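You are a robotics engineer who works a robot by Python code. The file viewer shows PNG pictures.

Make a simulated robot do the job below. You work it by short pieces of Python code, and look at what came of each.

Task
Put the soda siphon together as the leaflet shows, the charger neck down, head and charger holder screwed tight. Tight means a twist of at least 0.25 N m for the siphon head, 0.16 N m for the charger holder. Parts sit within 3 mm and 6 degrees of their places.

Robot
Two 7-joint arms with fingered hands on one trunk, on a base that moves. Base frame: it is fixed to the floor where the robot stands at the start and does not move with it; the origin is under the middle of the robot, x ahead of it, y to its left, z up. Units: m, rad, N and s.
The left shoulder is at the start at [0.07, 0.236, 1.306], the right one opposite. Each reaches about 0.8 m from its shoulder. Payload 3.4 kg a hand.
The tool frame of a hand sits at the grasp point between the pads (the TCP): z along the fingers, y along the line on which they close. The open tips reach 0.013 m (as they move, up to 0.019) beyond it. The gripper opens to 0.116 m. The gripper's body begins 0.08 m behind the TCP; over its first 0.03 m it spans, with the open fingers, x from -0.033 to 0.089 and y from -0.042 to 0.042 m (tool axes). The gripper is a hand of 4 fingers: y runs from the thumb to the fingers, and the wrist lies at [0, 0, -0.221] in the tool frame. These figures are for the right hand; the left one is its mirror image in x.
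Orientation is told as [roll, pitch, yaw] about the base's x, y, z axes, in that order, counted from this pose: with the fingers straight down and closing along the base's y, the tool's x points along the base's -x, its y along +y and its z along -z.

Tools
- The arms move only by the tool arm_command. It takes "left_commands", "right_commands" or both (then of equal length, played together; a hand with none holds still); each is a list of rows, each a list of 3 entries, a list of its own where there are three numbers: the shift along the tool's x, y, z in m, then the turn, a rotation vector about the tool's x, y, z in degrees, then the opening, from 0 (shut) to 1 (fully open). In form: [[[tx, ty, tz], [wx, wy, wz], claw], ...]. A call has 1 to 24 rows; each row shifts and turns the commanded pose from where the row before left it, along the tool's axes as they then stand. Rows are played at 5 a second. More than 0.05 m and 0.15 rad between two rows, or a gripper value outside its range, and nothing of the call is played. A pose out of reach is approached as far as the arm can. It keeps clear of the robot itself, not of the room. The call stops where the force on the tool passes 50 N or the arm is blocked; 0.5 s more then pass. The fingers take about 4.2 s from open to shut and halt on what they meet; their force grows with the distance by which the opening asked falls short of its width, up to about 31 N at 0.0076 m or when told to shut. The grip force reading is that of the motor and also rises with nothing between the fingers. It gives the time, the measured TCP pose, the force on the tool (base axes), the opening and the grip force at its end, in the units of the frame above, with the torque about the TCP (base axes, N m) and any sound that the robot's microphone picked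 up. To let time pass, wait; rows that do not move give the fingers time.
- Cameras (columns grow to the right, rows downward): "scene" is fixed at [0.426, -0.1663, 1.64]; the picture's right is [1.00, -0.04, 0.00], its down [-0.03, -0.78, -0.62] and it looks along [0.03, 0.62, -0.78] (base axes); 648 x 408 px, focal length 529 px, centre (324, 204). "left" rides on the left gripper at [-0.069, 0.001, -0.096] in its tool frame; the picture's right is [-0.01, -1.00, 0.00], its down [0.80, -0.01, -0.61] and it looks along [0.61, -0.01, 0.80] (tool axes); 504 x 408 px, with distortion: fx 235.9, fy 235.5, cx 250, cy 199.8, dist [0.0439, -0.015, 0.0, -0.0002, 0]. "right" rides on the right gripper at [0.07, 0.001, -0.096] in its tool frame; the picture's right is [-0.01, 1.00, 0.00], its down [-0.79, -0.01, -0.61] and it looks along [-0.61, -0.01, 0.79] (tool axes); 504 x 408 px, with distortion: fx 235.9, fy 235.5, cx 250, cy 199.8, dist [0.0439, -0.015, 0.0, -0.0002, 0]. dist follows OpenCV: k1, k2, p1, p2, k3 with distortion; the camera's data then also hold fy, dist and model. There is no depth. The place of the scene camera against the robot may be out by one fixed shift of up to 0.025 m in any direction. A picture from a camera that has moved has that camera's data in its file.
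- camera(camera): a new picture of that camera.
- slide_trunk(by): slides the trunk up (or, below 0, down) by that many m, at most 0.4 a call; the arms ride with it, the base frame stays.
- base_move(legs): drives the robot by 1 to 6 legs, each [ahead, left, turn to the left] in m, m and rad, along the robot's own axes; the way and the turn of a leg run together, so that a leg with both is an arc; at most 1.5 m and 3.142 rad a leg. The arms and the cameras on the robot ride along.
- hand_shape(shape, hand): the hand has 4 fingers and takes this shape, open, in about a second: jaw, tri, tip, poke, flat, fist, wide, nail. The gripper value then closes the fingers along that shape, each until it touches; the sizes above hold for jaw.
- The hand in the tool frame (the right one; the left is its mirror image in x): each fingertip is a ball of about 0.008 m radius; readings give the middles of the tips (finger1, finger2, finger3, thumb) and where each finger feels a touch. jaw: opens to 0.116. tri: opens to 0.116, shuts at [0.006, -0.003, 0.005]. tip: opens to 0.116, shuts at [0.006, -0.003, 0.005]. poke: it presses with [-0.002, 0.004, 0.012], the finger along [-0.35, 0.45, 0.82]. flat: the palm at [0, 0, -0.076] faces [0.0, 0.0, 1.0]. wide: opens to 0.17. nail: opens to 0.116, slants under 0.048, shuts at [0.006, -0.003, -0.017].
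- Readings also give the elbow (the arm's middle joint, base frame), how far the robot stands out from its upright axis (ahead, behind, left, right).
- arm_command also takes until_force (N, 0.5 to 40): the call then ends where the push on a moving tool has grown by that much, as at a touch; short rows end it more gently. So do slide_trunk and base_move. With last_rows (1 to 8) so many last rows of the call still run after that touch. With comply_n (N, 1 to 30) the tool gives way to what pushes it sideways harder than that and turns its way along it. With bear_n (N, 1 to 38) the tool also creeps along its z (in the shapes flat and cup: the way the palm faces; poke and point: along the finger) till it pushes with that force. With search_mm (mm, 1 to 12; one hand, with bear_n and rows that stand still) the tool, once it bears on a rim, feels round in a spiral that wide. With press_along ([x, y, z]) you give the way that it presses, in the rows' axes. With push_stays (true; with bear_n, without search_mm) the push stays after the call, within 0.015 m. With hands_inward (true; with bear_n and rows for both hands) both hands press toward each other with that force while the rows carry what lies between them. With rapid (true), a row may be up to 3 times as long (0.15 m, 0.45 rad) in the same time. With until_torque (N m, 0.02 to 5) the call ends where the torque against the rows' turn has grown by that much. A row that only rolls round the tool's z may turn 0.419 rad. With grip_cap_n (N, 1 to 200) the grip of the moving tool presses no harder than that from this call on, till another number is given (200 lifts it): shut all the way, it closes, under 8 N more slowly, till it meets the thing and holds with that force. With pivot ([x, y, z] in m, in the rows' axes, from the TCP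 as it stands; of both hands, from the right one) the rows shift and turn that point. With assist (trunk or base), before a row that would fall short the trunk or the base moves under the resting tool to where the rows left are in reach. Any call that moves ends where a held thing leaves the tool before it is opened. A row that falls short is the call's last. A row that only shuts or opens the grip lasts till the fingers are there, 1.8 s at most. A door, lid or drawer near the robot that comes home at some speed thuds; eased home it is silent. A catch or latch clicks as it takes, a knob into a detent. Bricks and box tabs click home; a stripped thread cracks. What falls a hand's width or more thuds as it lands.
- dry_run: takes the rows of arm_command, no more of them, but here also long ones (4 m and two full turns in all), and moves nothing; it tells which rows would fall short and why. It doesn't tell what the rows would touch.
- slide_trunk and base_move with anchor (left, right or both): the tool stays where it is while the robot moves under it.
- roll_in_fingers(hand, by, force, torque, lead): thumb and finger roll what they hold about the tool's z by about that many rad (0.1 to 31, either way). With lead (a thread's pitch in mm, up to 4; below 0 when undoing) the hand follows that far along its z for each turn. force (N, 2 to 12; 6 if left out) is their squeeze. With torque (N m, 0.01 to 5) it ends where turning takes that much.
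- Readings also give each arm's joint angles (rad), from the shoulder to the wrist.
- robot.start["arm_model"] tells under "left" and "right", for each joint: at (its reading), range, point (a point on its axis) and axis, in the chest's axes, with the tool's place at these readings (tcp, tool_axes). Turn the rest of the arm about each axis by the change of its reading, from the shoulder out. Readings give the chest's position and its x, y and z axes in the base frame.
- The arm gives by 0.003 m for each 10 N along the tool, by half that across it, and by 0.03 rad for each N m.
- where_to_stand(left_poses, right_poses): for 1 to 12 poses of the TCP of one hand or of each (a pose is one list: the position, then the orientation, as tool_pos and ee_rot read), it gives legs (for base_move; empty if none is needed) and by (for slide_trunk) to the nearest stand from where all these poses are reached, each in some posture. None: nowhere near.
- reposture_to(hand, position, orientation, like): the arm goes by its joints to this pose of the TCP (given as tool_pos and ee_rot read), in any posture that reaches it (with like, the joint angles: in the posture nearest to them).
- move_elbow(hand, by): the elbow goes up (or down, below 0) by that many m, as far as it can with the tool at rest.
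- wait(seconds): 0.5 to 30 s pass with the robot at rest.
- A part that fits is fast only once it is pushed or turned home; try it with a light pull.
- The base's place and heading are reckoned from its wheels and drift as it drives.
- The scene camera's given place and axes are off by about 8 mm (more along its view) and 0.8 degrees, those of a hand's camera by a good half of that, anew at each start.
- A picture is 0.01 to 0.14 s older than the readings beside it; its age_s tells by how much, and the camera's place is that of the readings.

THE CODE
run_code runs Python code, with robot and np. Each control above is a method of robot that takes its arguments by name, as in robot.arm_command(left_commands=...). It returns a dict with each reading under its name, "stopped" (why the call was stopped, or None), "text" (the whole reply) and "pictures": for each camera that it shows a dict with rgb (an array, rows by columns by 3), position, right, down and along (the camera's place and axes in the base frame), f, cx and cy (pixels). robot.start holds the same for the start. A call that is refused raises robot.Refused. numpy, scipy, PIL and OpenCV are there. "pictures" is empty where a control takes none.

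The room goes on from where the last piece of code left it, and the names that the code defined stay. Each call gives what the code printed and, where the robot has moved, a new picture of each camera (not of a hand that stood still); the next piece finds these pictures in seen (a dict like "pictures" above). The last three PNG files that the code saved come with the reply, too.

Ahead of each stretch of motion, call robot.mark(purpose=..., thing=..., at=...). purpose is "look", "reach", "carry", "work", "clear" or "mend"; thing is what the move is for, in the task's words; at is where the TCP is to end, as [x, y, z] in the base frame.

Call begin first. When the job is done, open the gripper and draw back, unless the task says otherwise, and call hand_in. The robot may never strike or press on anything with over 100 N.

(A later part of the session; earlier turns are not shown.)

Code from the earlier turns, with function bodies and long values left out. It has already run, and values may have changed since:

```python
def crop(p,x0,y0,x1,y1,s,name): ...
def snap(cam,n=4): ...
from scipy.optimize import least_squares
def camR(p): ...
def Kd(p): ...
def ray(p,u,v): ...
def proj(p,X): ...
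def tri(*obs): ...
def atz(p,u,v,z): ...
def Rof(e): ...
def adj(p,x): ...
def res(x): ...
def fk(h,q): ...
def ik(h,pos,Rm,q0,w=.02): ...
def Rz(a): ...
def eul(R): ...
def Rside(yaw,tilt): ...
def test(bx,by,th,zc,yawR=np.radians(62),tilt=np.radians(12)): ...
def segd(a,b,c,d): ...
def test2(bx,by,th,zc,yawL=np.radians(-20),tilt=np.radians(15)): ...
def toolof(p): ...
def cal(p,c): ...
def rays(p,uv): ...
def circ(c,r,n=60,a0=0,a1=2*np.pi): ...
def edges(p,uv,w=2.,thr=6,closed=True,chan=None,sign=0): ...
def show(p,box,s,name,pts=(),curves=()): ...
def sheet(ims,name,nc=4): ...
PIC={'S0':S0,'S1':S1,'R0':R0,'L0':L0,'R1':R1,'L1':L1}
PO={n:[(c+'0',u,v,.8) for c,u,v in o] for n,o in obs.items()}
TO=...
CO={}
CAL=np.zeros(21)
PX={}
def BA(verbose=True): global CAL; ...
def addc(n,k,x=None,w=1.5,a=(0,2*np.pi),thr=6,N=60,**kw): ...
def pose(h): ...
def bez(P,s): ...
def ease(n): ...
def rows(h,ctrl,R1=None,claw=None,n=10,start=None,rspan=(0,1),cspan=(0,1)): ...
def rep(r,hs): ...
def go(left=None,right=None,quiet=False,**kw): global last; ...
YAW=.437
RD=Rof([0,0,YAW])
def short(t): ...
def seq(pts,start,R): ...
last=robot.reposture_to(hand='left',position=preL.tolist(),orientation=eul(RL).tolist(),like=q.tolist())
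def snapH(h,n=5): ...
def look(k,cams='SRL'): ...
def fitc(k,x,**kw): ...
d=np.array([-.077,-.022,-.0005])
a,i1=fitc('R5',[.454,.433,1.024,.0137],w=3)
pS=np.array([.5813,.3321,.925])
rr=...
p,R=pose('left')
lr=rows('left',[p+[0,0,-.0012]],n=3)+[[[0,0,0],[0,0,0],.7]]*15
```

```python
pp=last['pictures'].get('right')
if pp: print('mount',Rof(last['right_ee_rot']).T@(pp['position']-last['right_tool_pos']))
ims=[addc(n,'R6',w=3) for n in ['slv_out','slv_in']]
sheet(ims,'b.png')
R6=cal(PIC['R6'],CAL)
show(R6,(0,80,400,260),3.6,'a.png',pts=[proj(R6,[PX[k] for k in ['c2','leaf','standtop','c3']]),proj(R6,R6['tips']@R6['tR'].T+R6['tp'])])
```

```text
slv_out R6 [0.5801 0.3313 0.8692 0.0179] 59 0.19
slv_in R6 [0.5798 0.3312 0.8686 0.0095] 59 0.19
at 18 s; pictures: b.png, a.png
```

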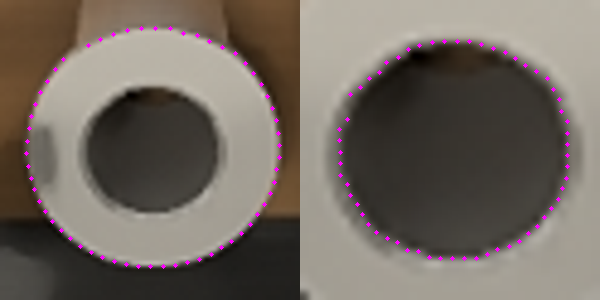

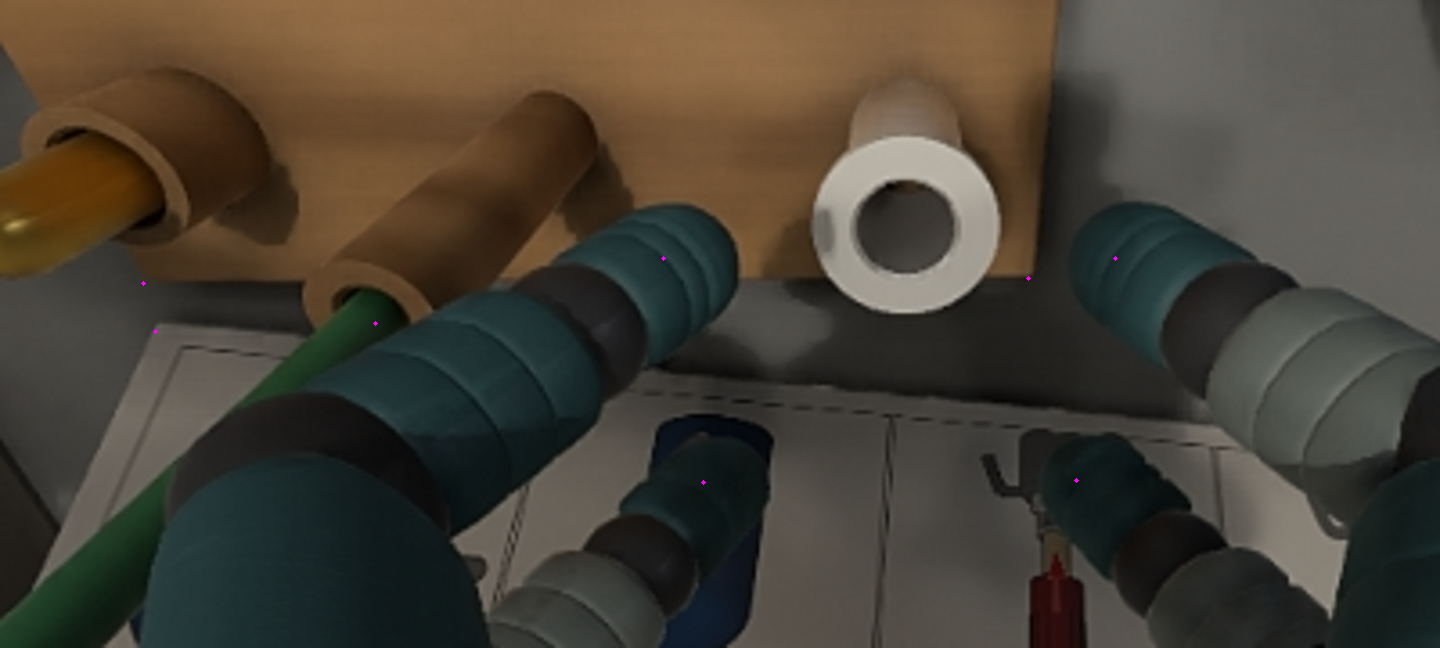

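```python
T6=R6['tips']@R6['tR'].T+R6['tp']
TO+=[('R6',T6[i],u/3.6,80+v/3.6,1.2,False) for i,(u,v) in enumerate([(1128,260),(1090,481),(722,483),(680,262)])]
PO['c2'].append(('R6',1033/3.6,80+277/3.6,.7));PO['leaf'].append(('R6',157/3.6,80+323/3.6,.7));PO['standtop'].append(('R6',370/3.6,80+316/3.6,1))
NU={}
def calk(k,c=None,nu=None):
    p=PIC[k];q=cal(p,CAL if c is None else c);nu=NU.get(k) if nu is None else nu
    return q if nu is None else adj(q,nu)
def BA(verbose=True):
    global CAL
    pn=list(PO);cn=list(CO)
    for n in pn:
        if n not in PX: PX[n]=tri(*[(calk(c),u,v) for c,u,v,_ in PO[n]])[0]
    used=sorted({o[0] for n in pn for o in PO[n]}|{o[0] for n in cn for o in CO[n]['obs']}|{o[0] for o in TO})
    hv=[k for k in used if k[0]!='S'];b=21+3*len(pn);b2=b+4*len(cn)
    def res(z,rep=False):
        c=z[:21];C={k:calk(k,c,z[b2+6*hv.index(k):][:6] if k in hv else None) for k in used}
        r=[c[:3]/.015,c[3:6]/.01,c[6:9]/.003,c[9:12]/.006,c[12:15]/.003,c[15:18]/.006,c[18:20]/.005,c[20:]/.01,(z[b2:].reshape(-1,6)/([.0006]*3+[.0015]*3)).ravel()]
        for i,n in enumerate(pn):
            e=[(proj(C[k],z[21+3*i:24+3*i])[0]-[u,v]) for k,u,v,sg in PO[n]]
            r+=[a/o[3] for a,o in zip(e,PO[n])]
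            if rep: print(n,z[21+3*i:24+3*i],np.round(np.linalg.norm(e,axis=1),1))
        for k,X,u,v,sg,old in TO:
            if old: o=np.array([.5,.3,0]);X=Rz(c[20])@(X-o)+o+[c[18],c[19],0]
            r.append((proj(cal(PIC[k],c),X)[0]-[u,v])/sg)
        for i,n in enumerate(cn):
            y=z[b+4*i:b+4*i+4];ee=[]
            for k,uv in CO[n]['obs']:
                d=rays(C[k],uv);o=C[k]['position'];t=(y[2]-o[2])/d[:,2];X=o+d*t[:,None]
                e=(np.linalg.norm(X[:,:2]-y[:2],axis=1)-y[3])/t*C[k]['f']; ee.append((k,round(float(e.mean()),2),round(float(e.std()),2)))
                r.append((e-.6*e.mean())/.3*np.sqrt(2/len(e)))
            if rep: print('O',n,y,ee)
        return np.concatenate(r)
    z0=np.concatenate([CAL]+[PX[n] for n in pn]+[CO[n]['x'] for n in cn]+[NU.get(k,np.zeros(6)) for k in hv])
    s=least_squares(res,z0,x_scale=.01,loss='soft_l1',f_scale=1.5,max_nfev=8);z=s.x;CAL=z[:21]
    for i,n in enumerate(pn): PX[n]=z[21+3*i:24+3*i]
    for i,n in enumerate(cn): CO[n]['x']=z[b+4*i:b+4*i+4]
    for i,k in enumerate(hv): NU[k]=z[b2+6*i:][:6]
    sd=np.sqrt(np.diag(np.linalg.pinv(s.jac.T@s.jac)))
    print('cost',s.cost,'\n',CAL[:18].reshape(3,6),CAL[18:],'\nsd right',sd[6:12])
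    if verbose: res(z,True);print({k:np.round(NU[k][:3]*1000,1).tolist() for k in hv})
BA()
```

```text
cost 18.699276347594974 
 [[-0.0031  0.0252 -0.0064  0.0066 -0.0048 -0.0116]
 [-0.0013 -0.0014  0.0003  0.0028  0.0003 -0.0016]
 [-0.0048 -0.0016 -0.0022  0.0023  0.003   0.0053]] [ 0.0009 -0.001  -0.0043] 
sd right [0.0006 0.0005 0.0008 0.0026 0.0027 0.0032]
c1 [0.4403 0.3009 0.8095] [0.4 0.2 0.4 0.1]
c3 [0.7026 0.1613 0.8127] [0.5 0.6 0.4]
holder [0.5685 0.1367 0.871 ] [0.2 0.2]
charger [0.6527 0.1759 0.8688] [0.5 0.3 0.5 0.8]
lever [0.5363 0.2002 0.8221] [0.5 0.4]
leaf [0.7215 0.1606 0.8082] [1.  0.6 0.3 0.3]
tcorner [0.296  0.5061 0.7989] [0.5 0.3 0.2]
risertop [0.6165 0.2523 1.0281] [0. 0.]
standtop [0.6172 0.2519 0.9015] [0.1 0.6 0.3 0.3]
c2 [0.6022 0.3776 0.8097] [0.5 0.5 0.2 0.6]
c4 [0.544  0.0863 0.8098] [0.2 0.2]
slv [0.5804 0.3293 0.8692] [0.2 0.2 0.4]
hd [0.5141 0.248  0.8843] [0.1 0.1 0.4]
O neckin [0.4544 0.4313 1.0249 0.0138] [('S0', -0.33, 0.19), ('L0', 0.29, 0.23), ('R1', -0.13, 0.14)]
O neckout [0.4541 0.4313 1.0276 0.0185] [('L0', -0.0, 0.12), ('R1', 0.01, 0.2)]
O slv_out [0.5809 0.3294 0.8693 0.018 ] [('S0', 0.03, 0.19), ('R1', 0.01, 0.12), ('R2', -0.01, 0.11), ('R6', -0.01, 0.15)]
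O slv_in [0.5807 0.3293 0.8687 0.0096] [('S0', -0.06, 0.15), ('R1', 0.05, 0.16), ('R2', 0.06, 0.13), ('R6', -0.03, 0.18)]
O disc [0.6166 0.2529 1.013  0.0183] [('S0', 0.16, 0.31), ('R1', -0.16, 0.21)]
O hd_in [0.5141 0.2479 0.8846 0.0099] [('S0', -0.21, 0.14), ('R1', 0.08, 0.13), ('R2', 0.13, 0.12)]
{'L0': [-0.0, -0.0, 0.0], 'L2': [-0.0, -0.1, 0.2], 'R0': [0.1, -0.1, 0.0], 'R1': [-0.3, 0.2, -0.1], 'R2': [-0.1, -0.0, 0.0], 'R6': [0.3, 0.1, 0.0]}
at 18 s; pictures: none, as the robot has not moved
```

```python
def now(h='right'):
    p=robot.camera(camera=h)['pictures'][h];p=dict(p);p['hand']=h;return toolof(p)
def still(c,n=1): return [[[0,0,0],[0,0,0],c]]*n
g=np.array([.5806,.3294,.8725])
robot.mark(purpose='reach',thing='neck sleeve',at=g.tolist())
go(right=rows('right',[g],RD,.30,n=6,start=now())+still(.11,3),grip_cap_n=10);look(7,'SR')
```

```text
clock: 20.8
right_tool_pos: [0.5796, 0.3319, 0.8723]
right_ee_rot: [0.005, -0.002, 0.436]
right_ft_force: [1.1, 1.0, 0.1]
right_mean force: [-0.14, 0.17, 0.02]
right_wrist_torque: [0.01, 0.02, 0.01]
right_grip_width: 0.0144
right_grip_force: 8.8
right_shape: jaw
right_fingertips: [[0.0186, 0.0128, 0.0042], [-0.0195, 0.0131, 0.0033], [-0.0182, -0.0141, 0.0039], [0.0196, -0.0141, 0.0036]]
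right_touch: [[0.015, 0.0098, 0.0033], [-0.0153, 0.009, 0.0037], [-0.0148, -0.0099, 0.0038], [0.0149, -0.01, 0.0039]]
right_joint angles: [1.049, 0.503, -1.545, 1.517, 1.117, -1.321, -0.3]
right_elbow: [0.5937, 0.0391, 1.1804]
right joints allow a turn about the tool's z of: [4.014, -2.793]
chest position: [0.1565, 0.1398, 1.3064]
R 7 tool [0.5809 0.3314 0.8735] [ 0.0019 -0.0009  0.4386]
at 21 s; pictures: scene, right
```

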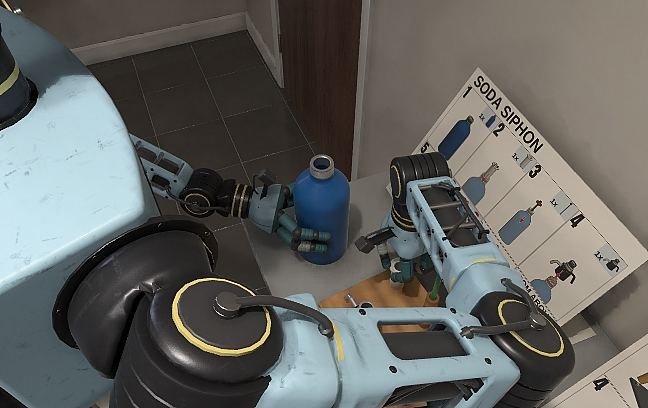

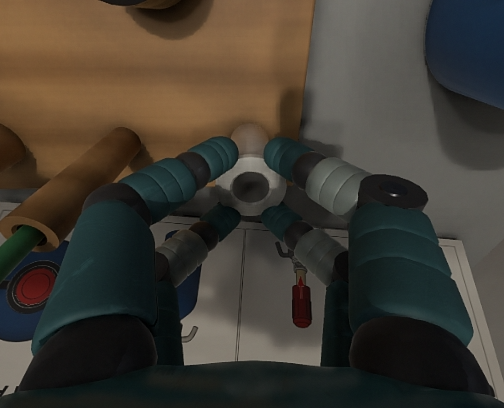

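```python
a,_=fitc('S7',[.453,.431,1.025,.0135]);a5,_=fitc('S5',[.453,.431,1.025,.0135]);b,_=fitc('R5',[.453,.431,1.025,.0137])
B=b[:2]+a[:2]-a5[:2];print(B)
p,R=now();tgt=np.array([*B,1.103]);ctrl=[[p[0],p[1],1.05],[.56,.35,1.16],[*B,1.14],tgt]
for s_ in np.linspace(0,1,11):
    q=bez([p]+ctrl,s_);print(q,round(np.linalg.norm(q[:2]-B),3),round(q[2]-.065,3))
robot.mark(purpose='carry',thing='neck sleeve',at=tgt.tolist())
go(right=rows('right',ctrl,RD,n=18,start=(p,R)));look(8,'SR')
crop(PIC['R8'],190,100,310,240,8,'a.png');crop(PIC['S8'],280,90,370,200,10,'b.png')
```

```text
_ S7 [0.4525 0.4299 1.025  0.0132] 60 0.18
_ S5 [0.4529 0.4304 1.025  0.0131] 60 0.2
_ R5 [0.4535 0.4305 1.025  0.0136] 60 0.16
[0.4531 0.43  ]
[0.5809 0.3314 0.8735] 0.161 0.809
[0.5794 0.3327 0.9399] 0.159 0.875
[0.5742 0.3369 0.997 ] 0.153 0.932
[0.5647 0.3446 1.044 ] 0.14 0.979
[0.5508 0.3555 1.0803] 0.123 1.015
[0.5331 0.3692 1.106 ] 0.1 1.041
[0.5129 0.3847 1.1215] 0.075 1.056
[0.4921 0.4006 1.1274] 0.049 1.062
[0.473  0.415  1.1252] 0.025 1.06
[0.4588 0.4257 1.1163] 0.007 1.051
[0.4531 0.43   1.103 ] 0.0 1.038
clock: 25.0
right_tool_pos: [0.4512, 0.4303, 1.1012]
right_ee_rot: [0.005, -0.002, 0.436]
right_ft_force: [-0.3, 0.4, 0.0]
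right_wrist_torque: [-0.05, -0.01, 0.01]
right_grip_width: 0.0148
right_grip_force: 7.6
right_shape: jaw
right_fingertips: [[0.0193, 0.0139, 0.0041], [-0.0195, 0.0131, 0.0033], [-0.0182, -0.0141, 0.0039], [0.0196, -0.0141, 0.0036]]
right_touch: [[0.0152, 0.0102, 0.0045], [-0.015, 0.0089, 0.0041], [-0.0145, -0.0098, 0.0045], [0.0153, -0.0105, 0.0035]]
right_joint angles: [1.47, 0.119, -1.417, 1.58, 1.466, -1.709, 0.08]
right_elbow: [0.575, 0.1522, 1.283]
right joints allow a turn about the tool's z of: [2.967, -2.967]
chest position: [0.156, 0.1401, 1.308]
R 8 tool [0.4538 0.4294 1.1024] [ 0.0016 -0.0002  0.4388]
at 25 s; pictures: scene, right, a.png, b.png
```

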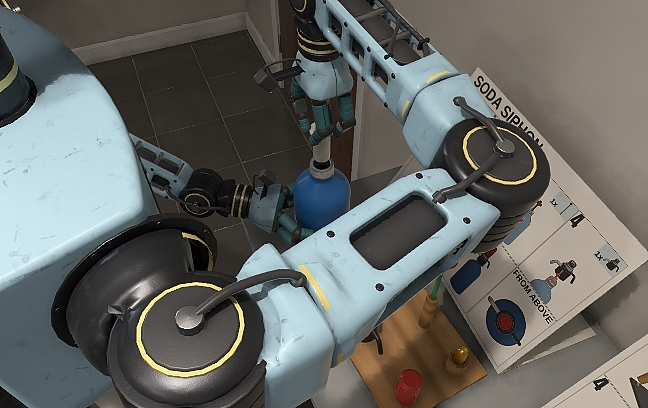

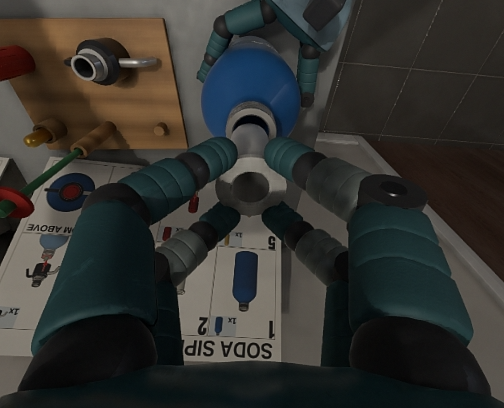

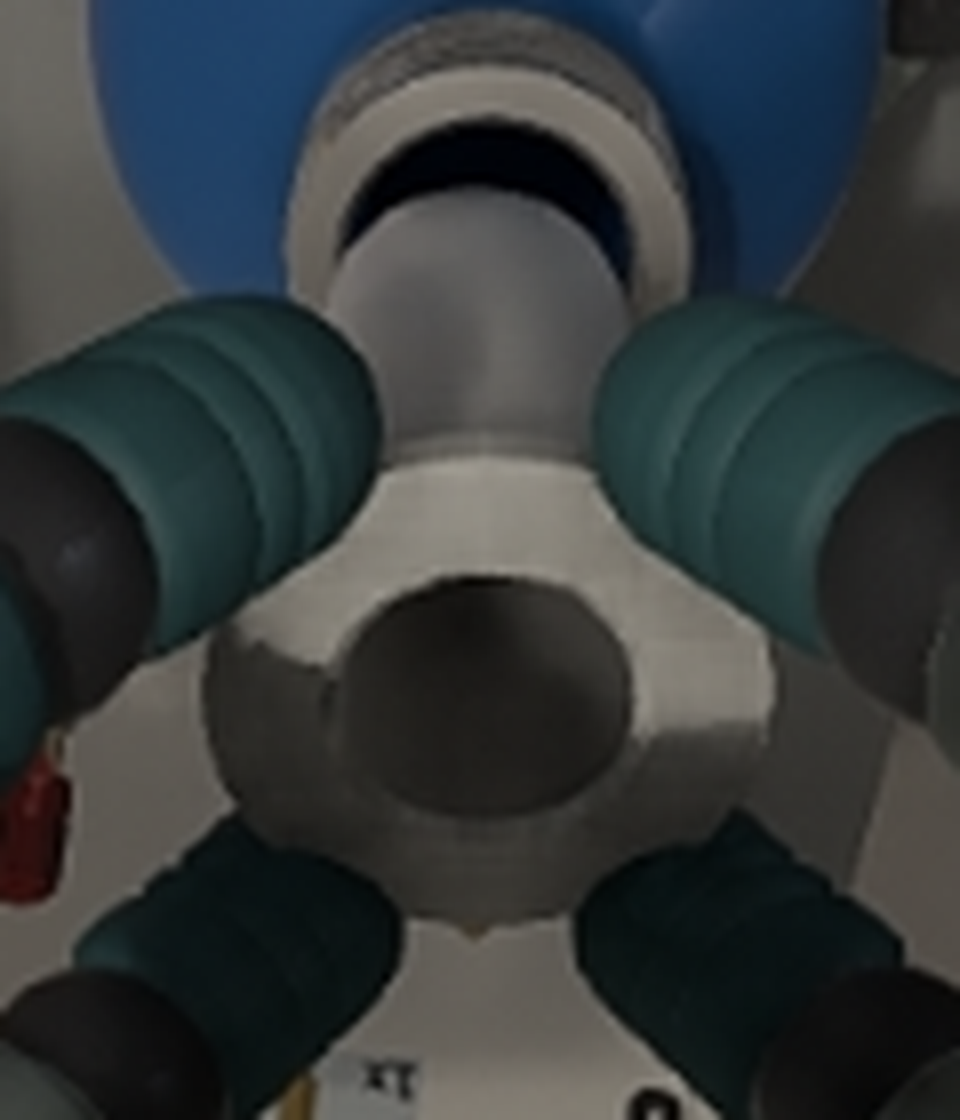

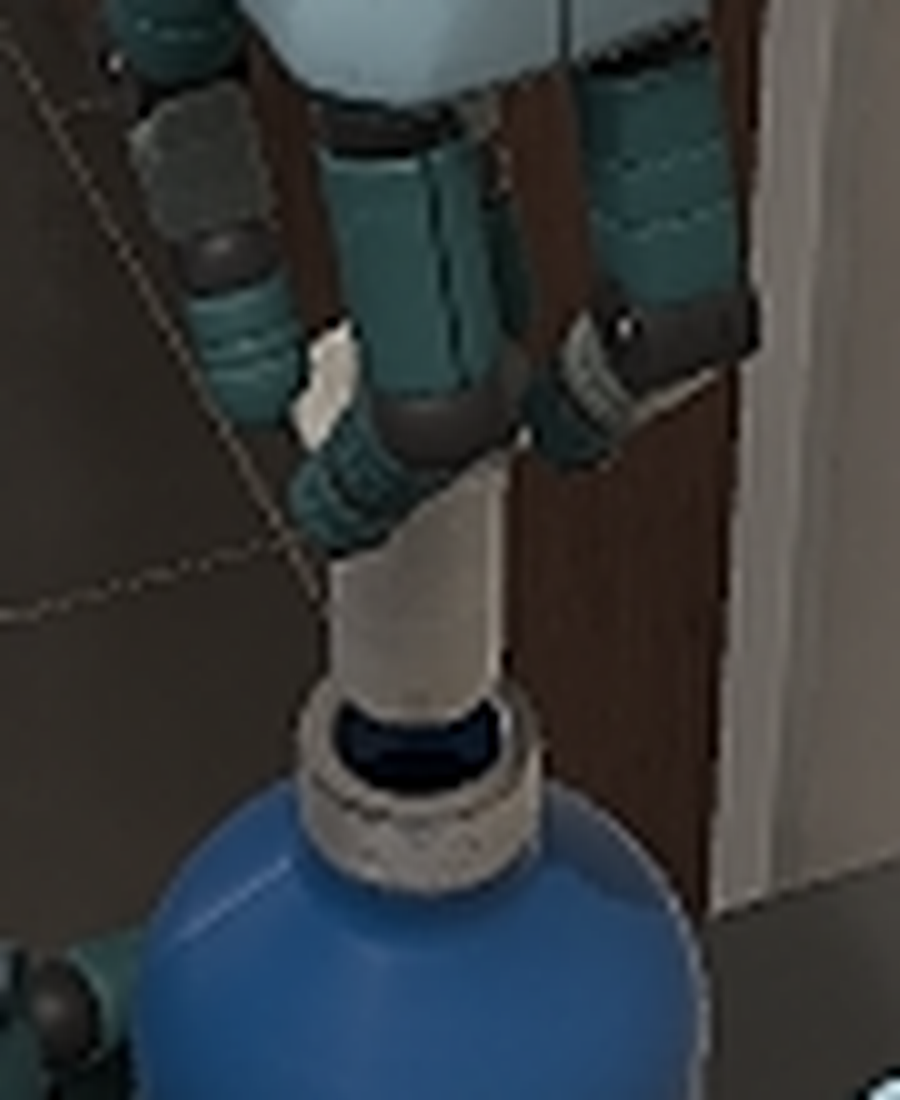

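```python
robot.mark(purpose='carry',thing='neck sleeve',at=[*B,1.034])
go(right=[[[-.0003,.0003,.005],[0,0,0],.11],[[-.0002,.0002,.004],[0,0,0],.11]]);look(9,'SR')
sheet([show(PIC['R9'],(215,95,285,165),12,None),show(PIC['S9'],(300,135,345,185),16.8,None)],'a.png')
```

```text
clock: 25.8
right_tool_pos: [0.4517, 0.4304, 1.093]
right_ee_rot: [0.005, -0.002, 0.436]
right_ft_force: [0.8, 0.8, -0.7]
right_wrist_torque: [0.0, 0.0, 0.03]
right_grip_width: 0.0148
right_grip_force: 6.7
right_shape: jaw
right_fingertips: [[0.0193, 0.0139, 0.0041], [-0.0195, 0.0131, 0.0033], [-0.0182, -0.0141, 0.0039], [0.0196, -0.0141, 0.0036]]
right_touch: [[0.0148, 0.01, 0.0043], [-0.015, 0.0085, 0.0043], [-0.0152, -0.0103, 0.0039], [0.0151, -0.0102, 0.0033]]
right_joint angles: [1.456, 0.119, -1.428, 1.58, 1.454, -1.696, 0.079]
right_elbow: [0.5699, 0.1526, 1.2793]
right joints allow a turn about the tool's z of: [2.967, -2.967]
chest position: [0.156, 0.14, 1.308]
R 9 tool [0.4521 0.4306 1.0938] [ 0.0007 -0.0013  0.4388]
at 26 s; pictures: scene, right, a.png
```

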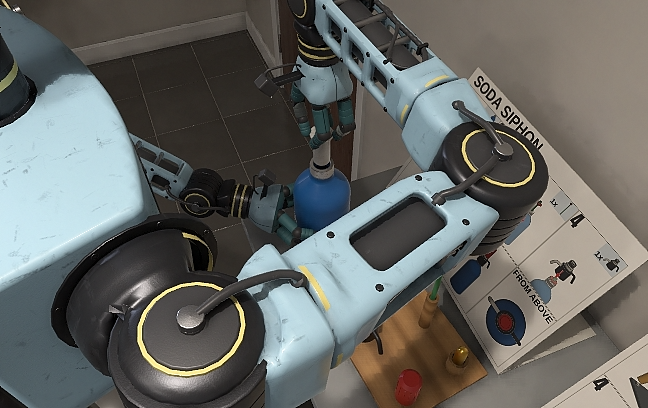

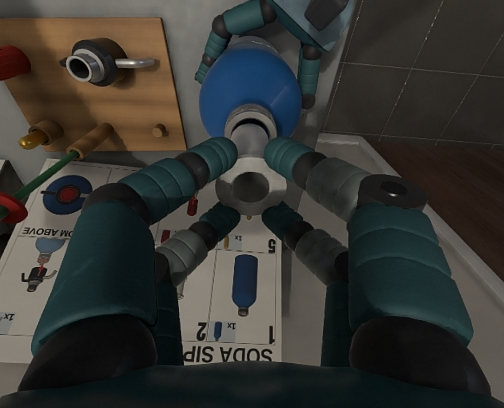

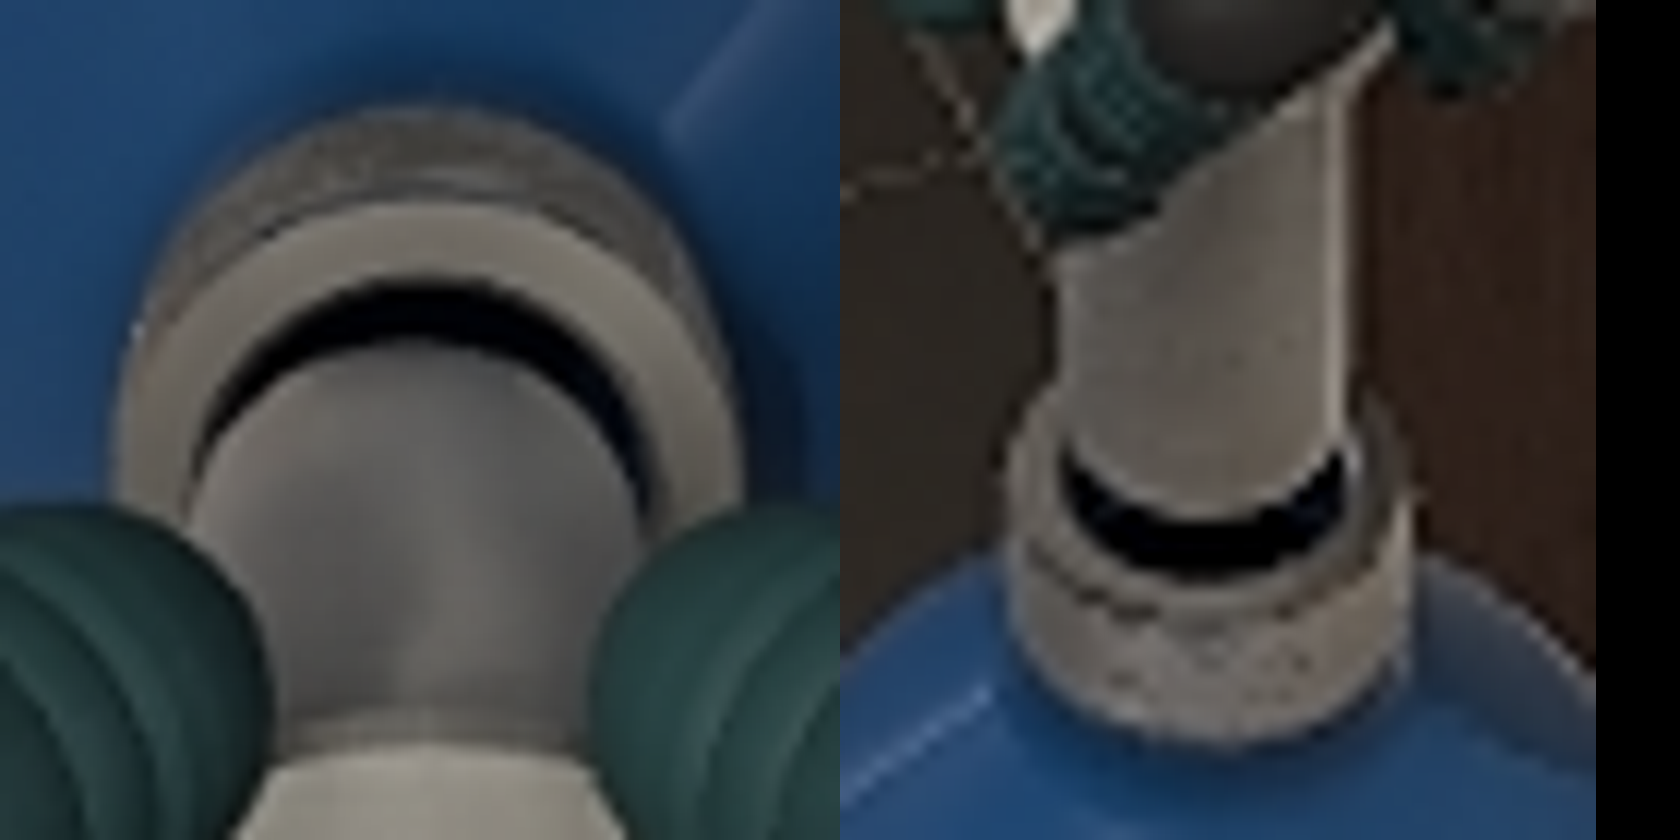

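```python
go(right=[[[-.0003,.0006,.003],[0,0,0],.11],[[0,0,.003],[0,0,0],.11],[[0,0,.003],[0,0,0],.11]]+[[[0,0,.005],[0,0,0],.11]]*9+[[[0,0,.003],[0,0,0],.11],[[0,0,.002],[0,0,0],.11],[[0,0,.002],[0,0,0],.11]],until_force=4);look(10,'SR')
sheet([show(PIC['R10'],(190,110,310,230),7,None),show(PIC['S10'],(290,125,360,195),12,None)],'a.png')
```

```text
clock: 29.8
right_tool_pos: [0.4519, 0.4305, 1.0341]
right_ee_rot: [0.005, 0.0, 0.436]
right_ft_force: [-0.7, -0.7, 2.7]
right_wrist_torque: [0.01, 0.01, 0.03]
right_grip_width: 0.015
right_grip_force: 9.7
right_shape: jaw
right_fingertips: [[0.0183, 0.0124, 0.0037], [-0.0195, 0.0131, 0.0033], [-0.0187, -0.013, 0.0037], [0.0196, -0.0141, 0.0036]]
right_touch: [[0.0145, 0.01, 0.0046], [-0.0154, 0.0093, 0.0046], [-0.0146, -0.01, 0.0043], [0.0155, -0.0097, 0.0036]]
right_joint angles: [1.36, 0.12, -1.506, 1.555, 1.358, -1.6, 0.058]
right_elbow: [0.5724, 0.1451, 1.2524]
right joints allow a turn about the tool's z of: [3.142, -2.967]
chest position: [0.1559, 0.1397, 1.3079]
stopped in row 15 (right hand): the force on the tool changed by as much as was asked; the commanded pose now lies on the row's line, as far along as the tool got
R 10 tool [0.4539 0.4306 1.0332] [ 0.0037 -0.0009  0.4381]
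at 30 s; pictures: scene, right, a.png
```

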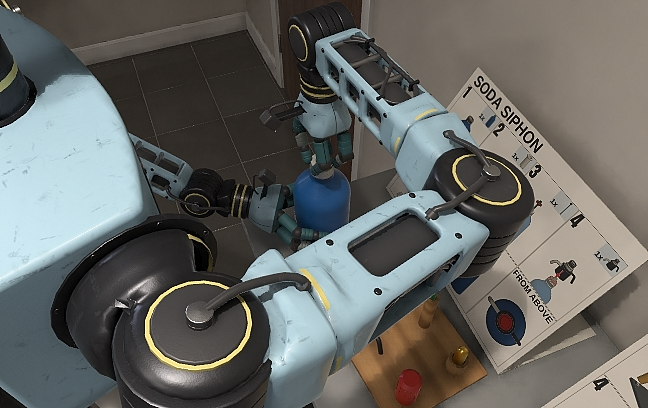

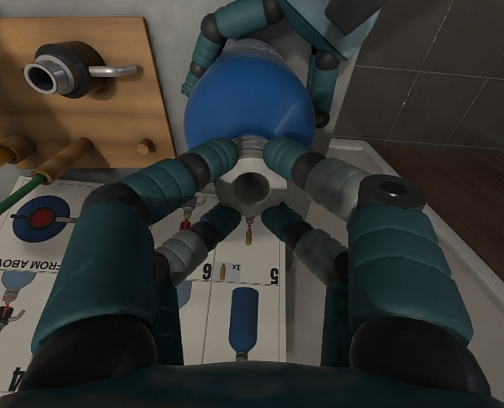

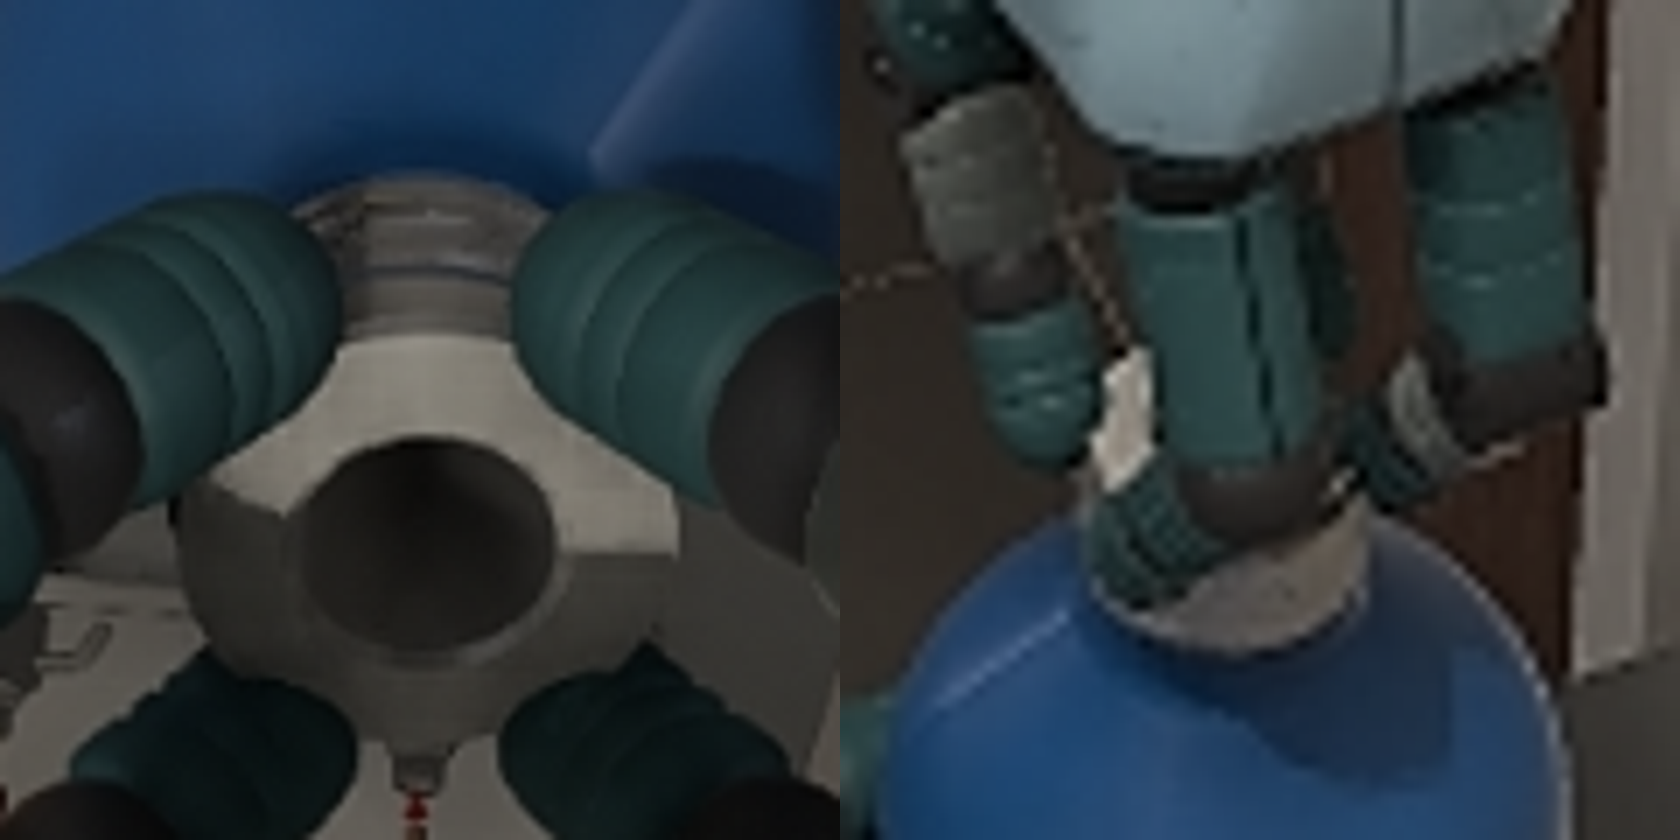

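```python
robot.mark(purpose='clear',thing='neck sleeve',at=[*B,1.04])
go(right=still(.36,1),quiet=True)
tgt=np.array([.6166,.2529,1.058]);p=np.array([.4528,.4305,1.0336])
robot.mark(purpose='reach',thing='riser tube',at=tgt.tolist())
go(right=rows('right',[p+[0,0,.06],tgt+[0,0,.04],tgt],RD,n=12,start=(p,Rof([.004,-.001,.437]))));look(11,'SR')
sheet([show(PIC['R11'],(190,60,310,210),6,None),show(PIC['S11'],(295,135,350,190),16,None)],'a.png')
```

```text
clock: 33.9
right_tool_pos: [0.6161, 0.2537, 1.0569]
right_ee_rot: [-0.001, -0.003, 0.433]
right_ft_force: [-0.2, -0.4, 0.3]
right_wrist_torque: [0.02, 0.01, -0.01]
right_grip_width: 0.0436
right_grip_force: 0.0
right_shape: jaw
right_fingertips: [[0.0199, 0.0292, 0.0042], [-0.0193, 0.0281, 0.0044], [-0.0194, -0.0286, 0.0034], [0.0192, -0.0292, 0.0039]]
right_joint angles: [1.337, 0.894, -1.389, 1.958, 1.431, -1.625, -0.312]
right_elbow: [0.6205, -0.0524, 1.2661]
right joints allow a turn about the tool's z of: [3.316, -2.618]
chest position: [0.156, 0.1385, 1.3064]
R 11 tool [0.6171 0.2539 1.0579] [-0.0023 -0.0008  0.4347]
at 34 s; pictures: scene, right, a.png
```

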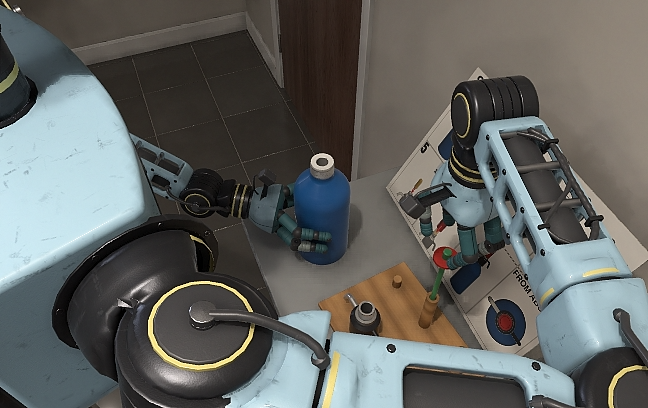

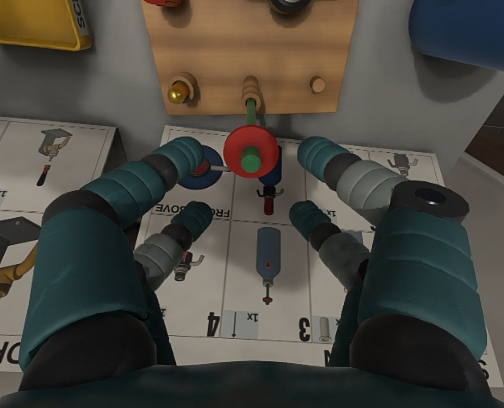

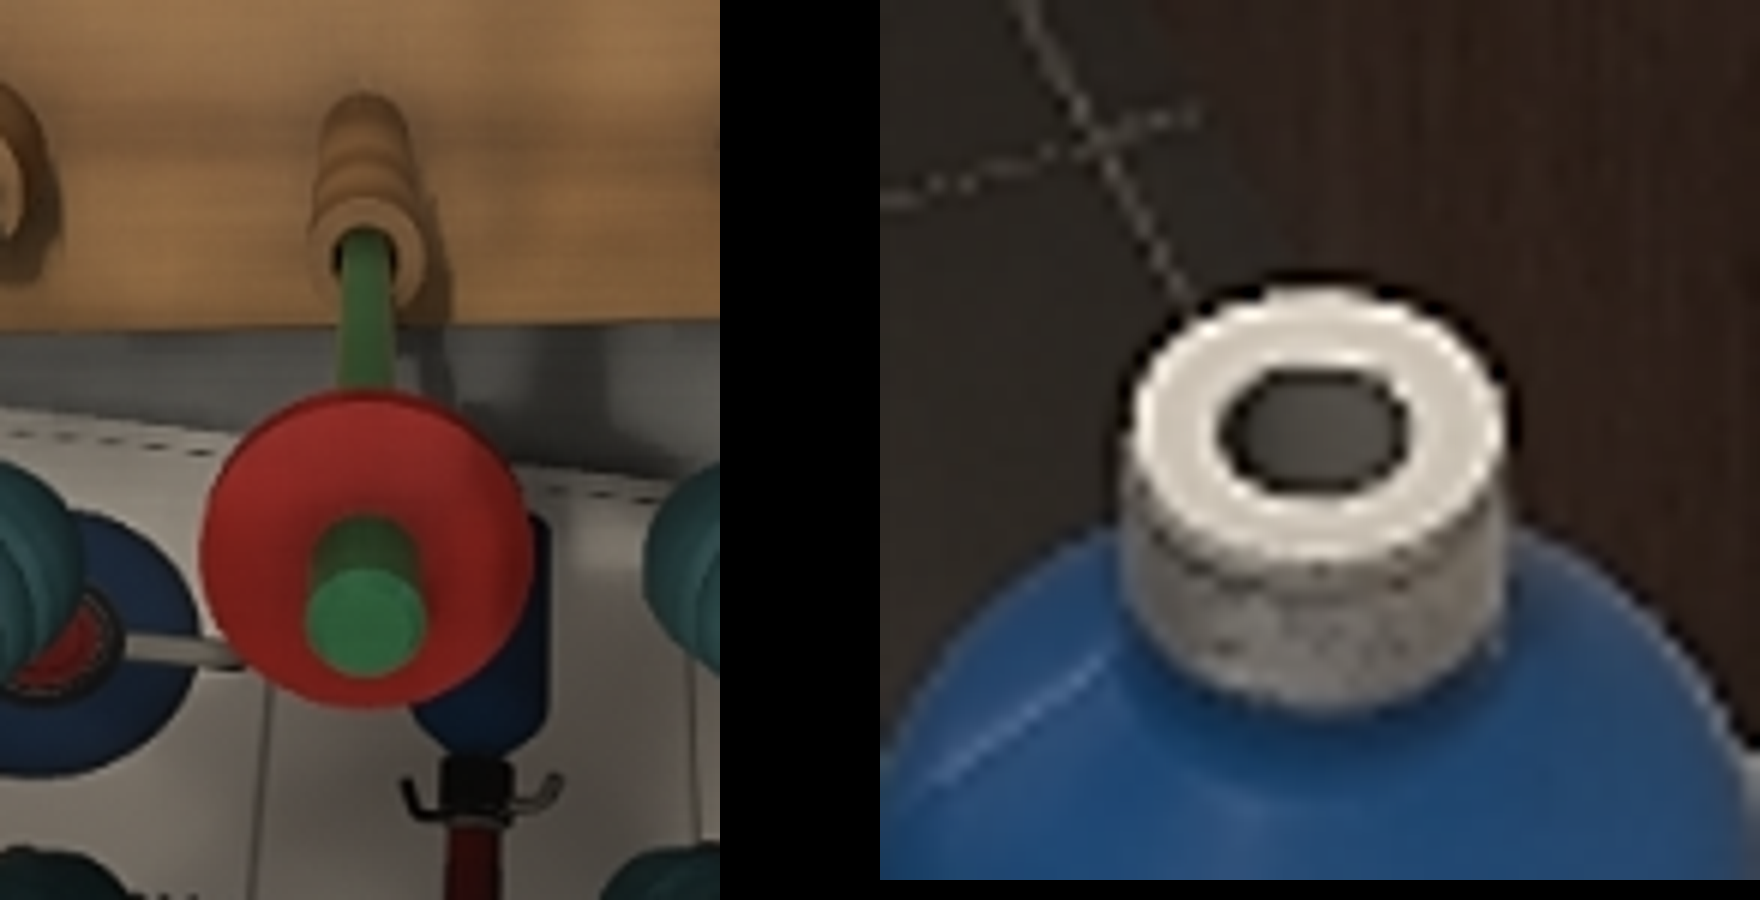

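```python
# far half of the disc = top edge
im=addc('disc','R11',w=2.5,a=(YAW-1.7,YAW+1.7),closed=False)
PO['risertop'].append(('R11',190+366/6,60+623/6,.6));PO['standtop'].append(('R11',190+367/6,60+258/6,.8))
BA(False)
print(CO['disc']['x'],PX['risertop'],PX['standtop'],NU['R11'])
a,i2=fitc('S11',[.453,.430,1.028,.018]);a,i3=fitc('S11',[.453,.430,1.028,.0095])
R11=calk('R11');x=CO['disc']['x']
sheet([show(R11,(215,115,285,185),12,None,curves=[proj(R11,circ(x[:3],x[3])),proj(R11,circ(x[:3]-[0,0,.003],x[3]))]),np.rot90(show(R11,(130,110,460,370),3.5,None),2)],'a.png')
```

```text
disc R11 [0.619  0.2545 1.013  0.0182] 60 0.16
cost 23.10985495569875 
 [[ 0.0009  0.0267 -0.0053  0.004  -0.0043 -0.0054]
 [-0.0014 -0.0016  0.0006  0.0035 -0.0002 -0.0062]
 [-0.004  -0.0012 -0.0021  0.0011  0.0016  0.0032]] [ 0.002  -0.0013 -0.0017] 
sd right [0.0007 0.0005 0.0007 0.0026 0.0028 0.0031]
[0.618  0.2538 1.0132 0.0184] [0.6173 0.2533 1.0282] [0.6175 0.253  0.902 ] [-0.0004 -0.0004 -0.0003 -0.0005  0.0003 -0.0001]
_ S11 [0.4536 0.431  1.028  0.0182] 58 0.17
_ S11 [0.4534 0.4301 1.028  0.0094] 60 0.21
at 34 s; pictures: none, as the robot has not moved
```

View /workdir/runs/start0/a.png

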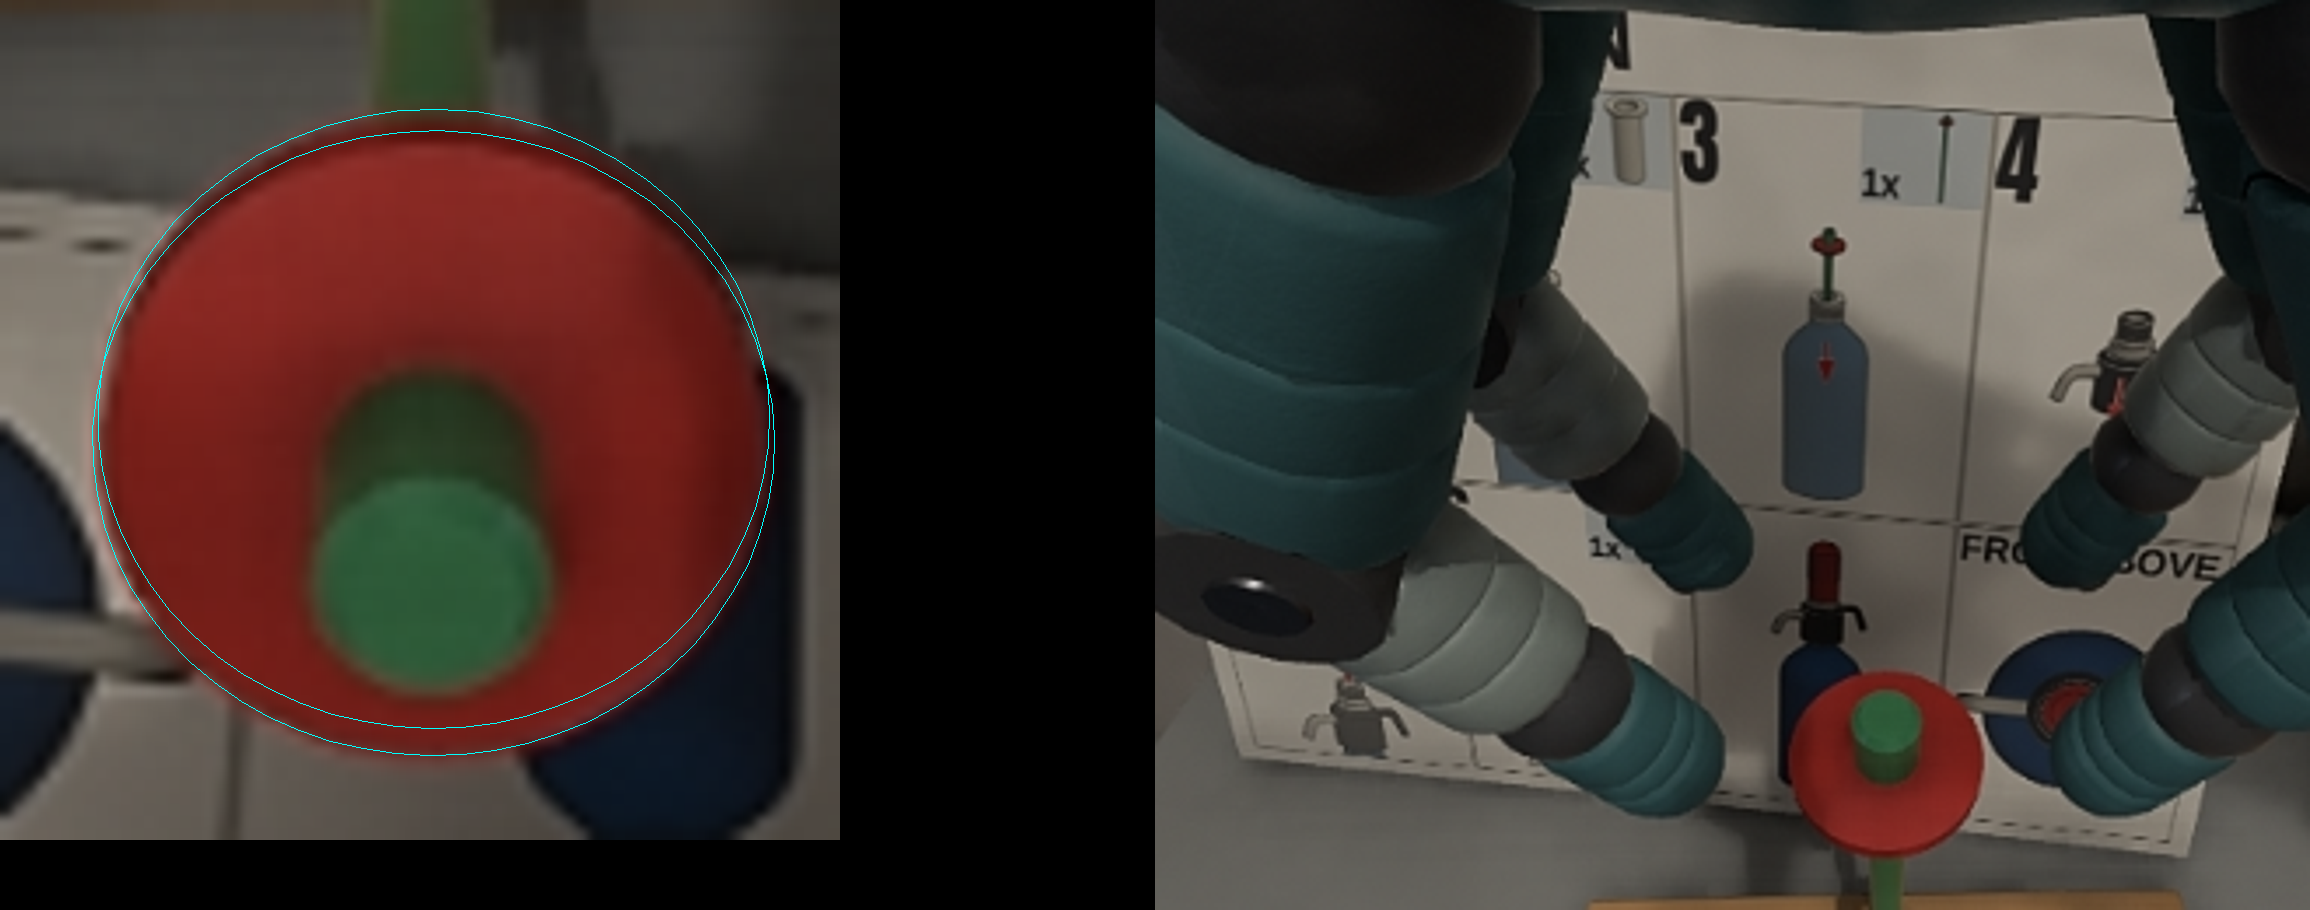

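```python
p=np.array([.6166,.2536,1.0575]);g=np.array([.6175,.2533,1.016])
robot.mark(purpose='reach',thing='riser tube',at=g.tolist())
go(right=rows('right',[g],RD,.27,n=5,start=(p,RD))+still(.105,2),grip_cap_n=10);look(12,'SR')
show(PIC['R12'],(190,50,310,230),6,'a.png');
```

```text
clock: 36.4
right_tool_pos: [0.6173, 0.2519, 1.0171]
right_ee_rot: [-0.001, -0.003, 0.433]
right_ft_force: [-0.3, 0.1, -0.4]
right_mean force: [-0.32, 0.07, -0.1]
right_wrist_torque: [-0.01, 0.01, -0.02]
right_grip_width: 0.0167
right_grip_force: 9.8
right_shape: jaw
right_fingertips: [[0.0189, 0.0125, 0.0032], [-0.0183, 0.013, 0.0039], [-0.0183, -0.0142, 0.0042], [0.0192, -0.0127, 0.0026]]
right_touch: [[0.0156, 0.0102, 0.0034], [-0.0144, 0.0103, 0.0038], [-0.0157, -0.0099, 0.0039], [0.0153, -0.0114, 0.0029]]
right_joint angles: [1.264, 0.89, -1.429, 1.937, 1.351, -1.548, -0.325]
right_elbow: [0.6186, -0.0512, 1.2532]
right joints allow a turn about the tool's z of: [3.316, -2.618]
chest position: [0.1561, 0.1385, 1.3064]
R 12 tool [0.6169 0.2519 1.0169] [-0.0041 -0.0012  0.4342]
at 36 s; pictures: scene, right, a.png
```

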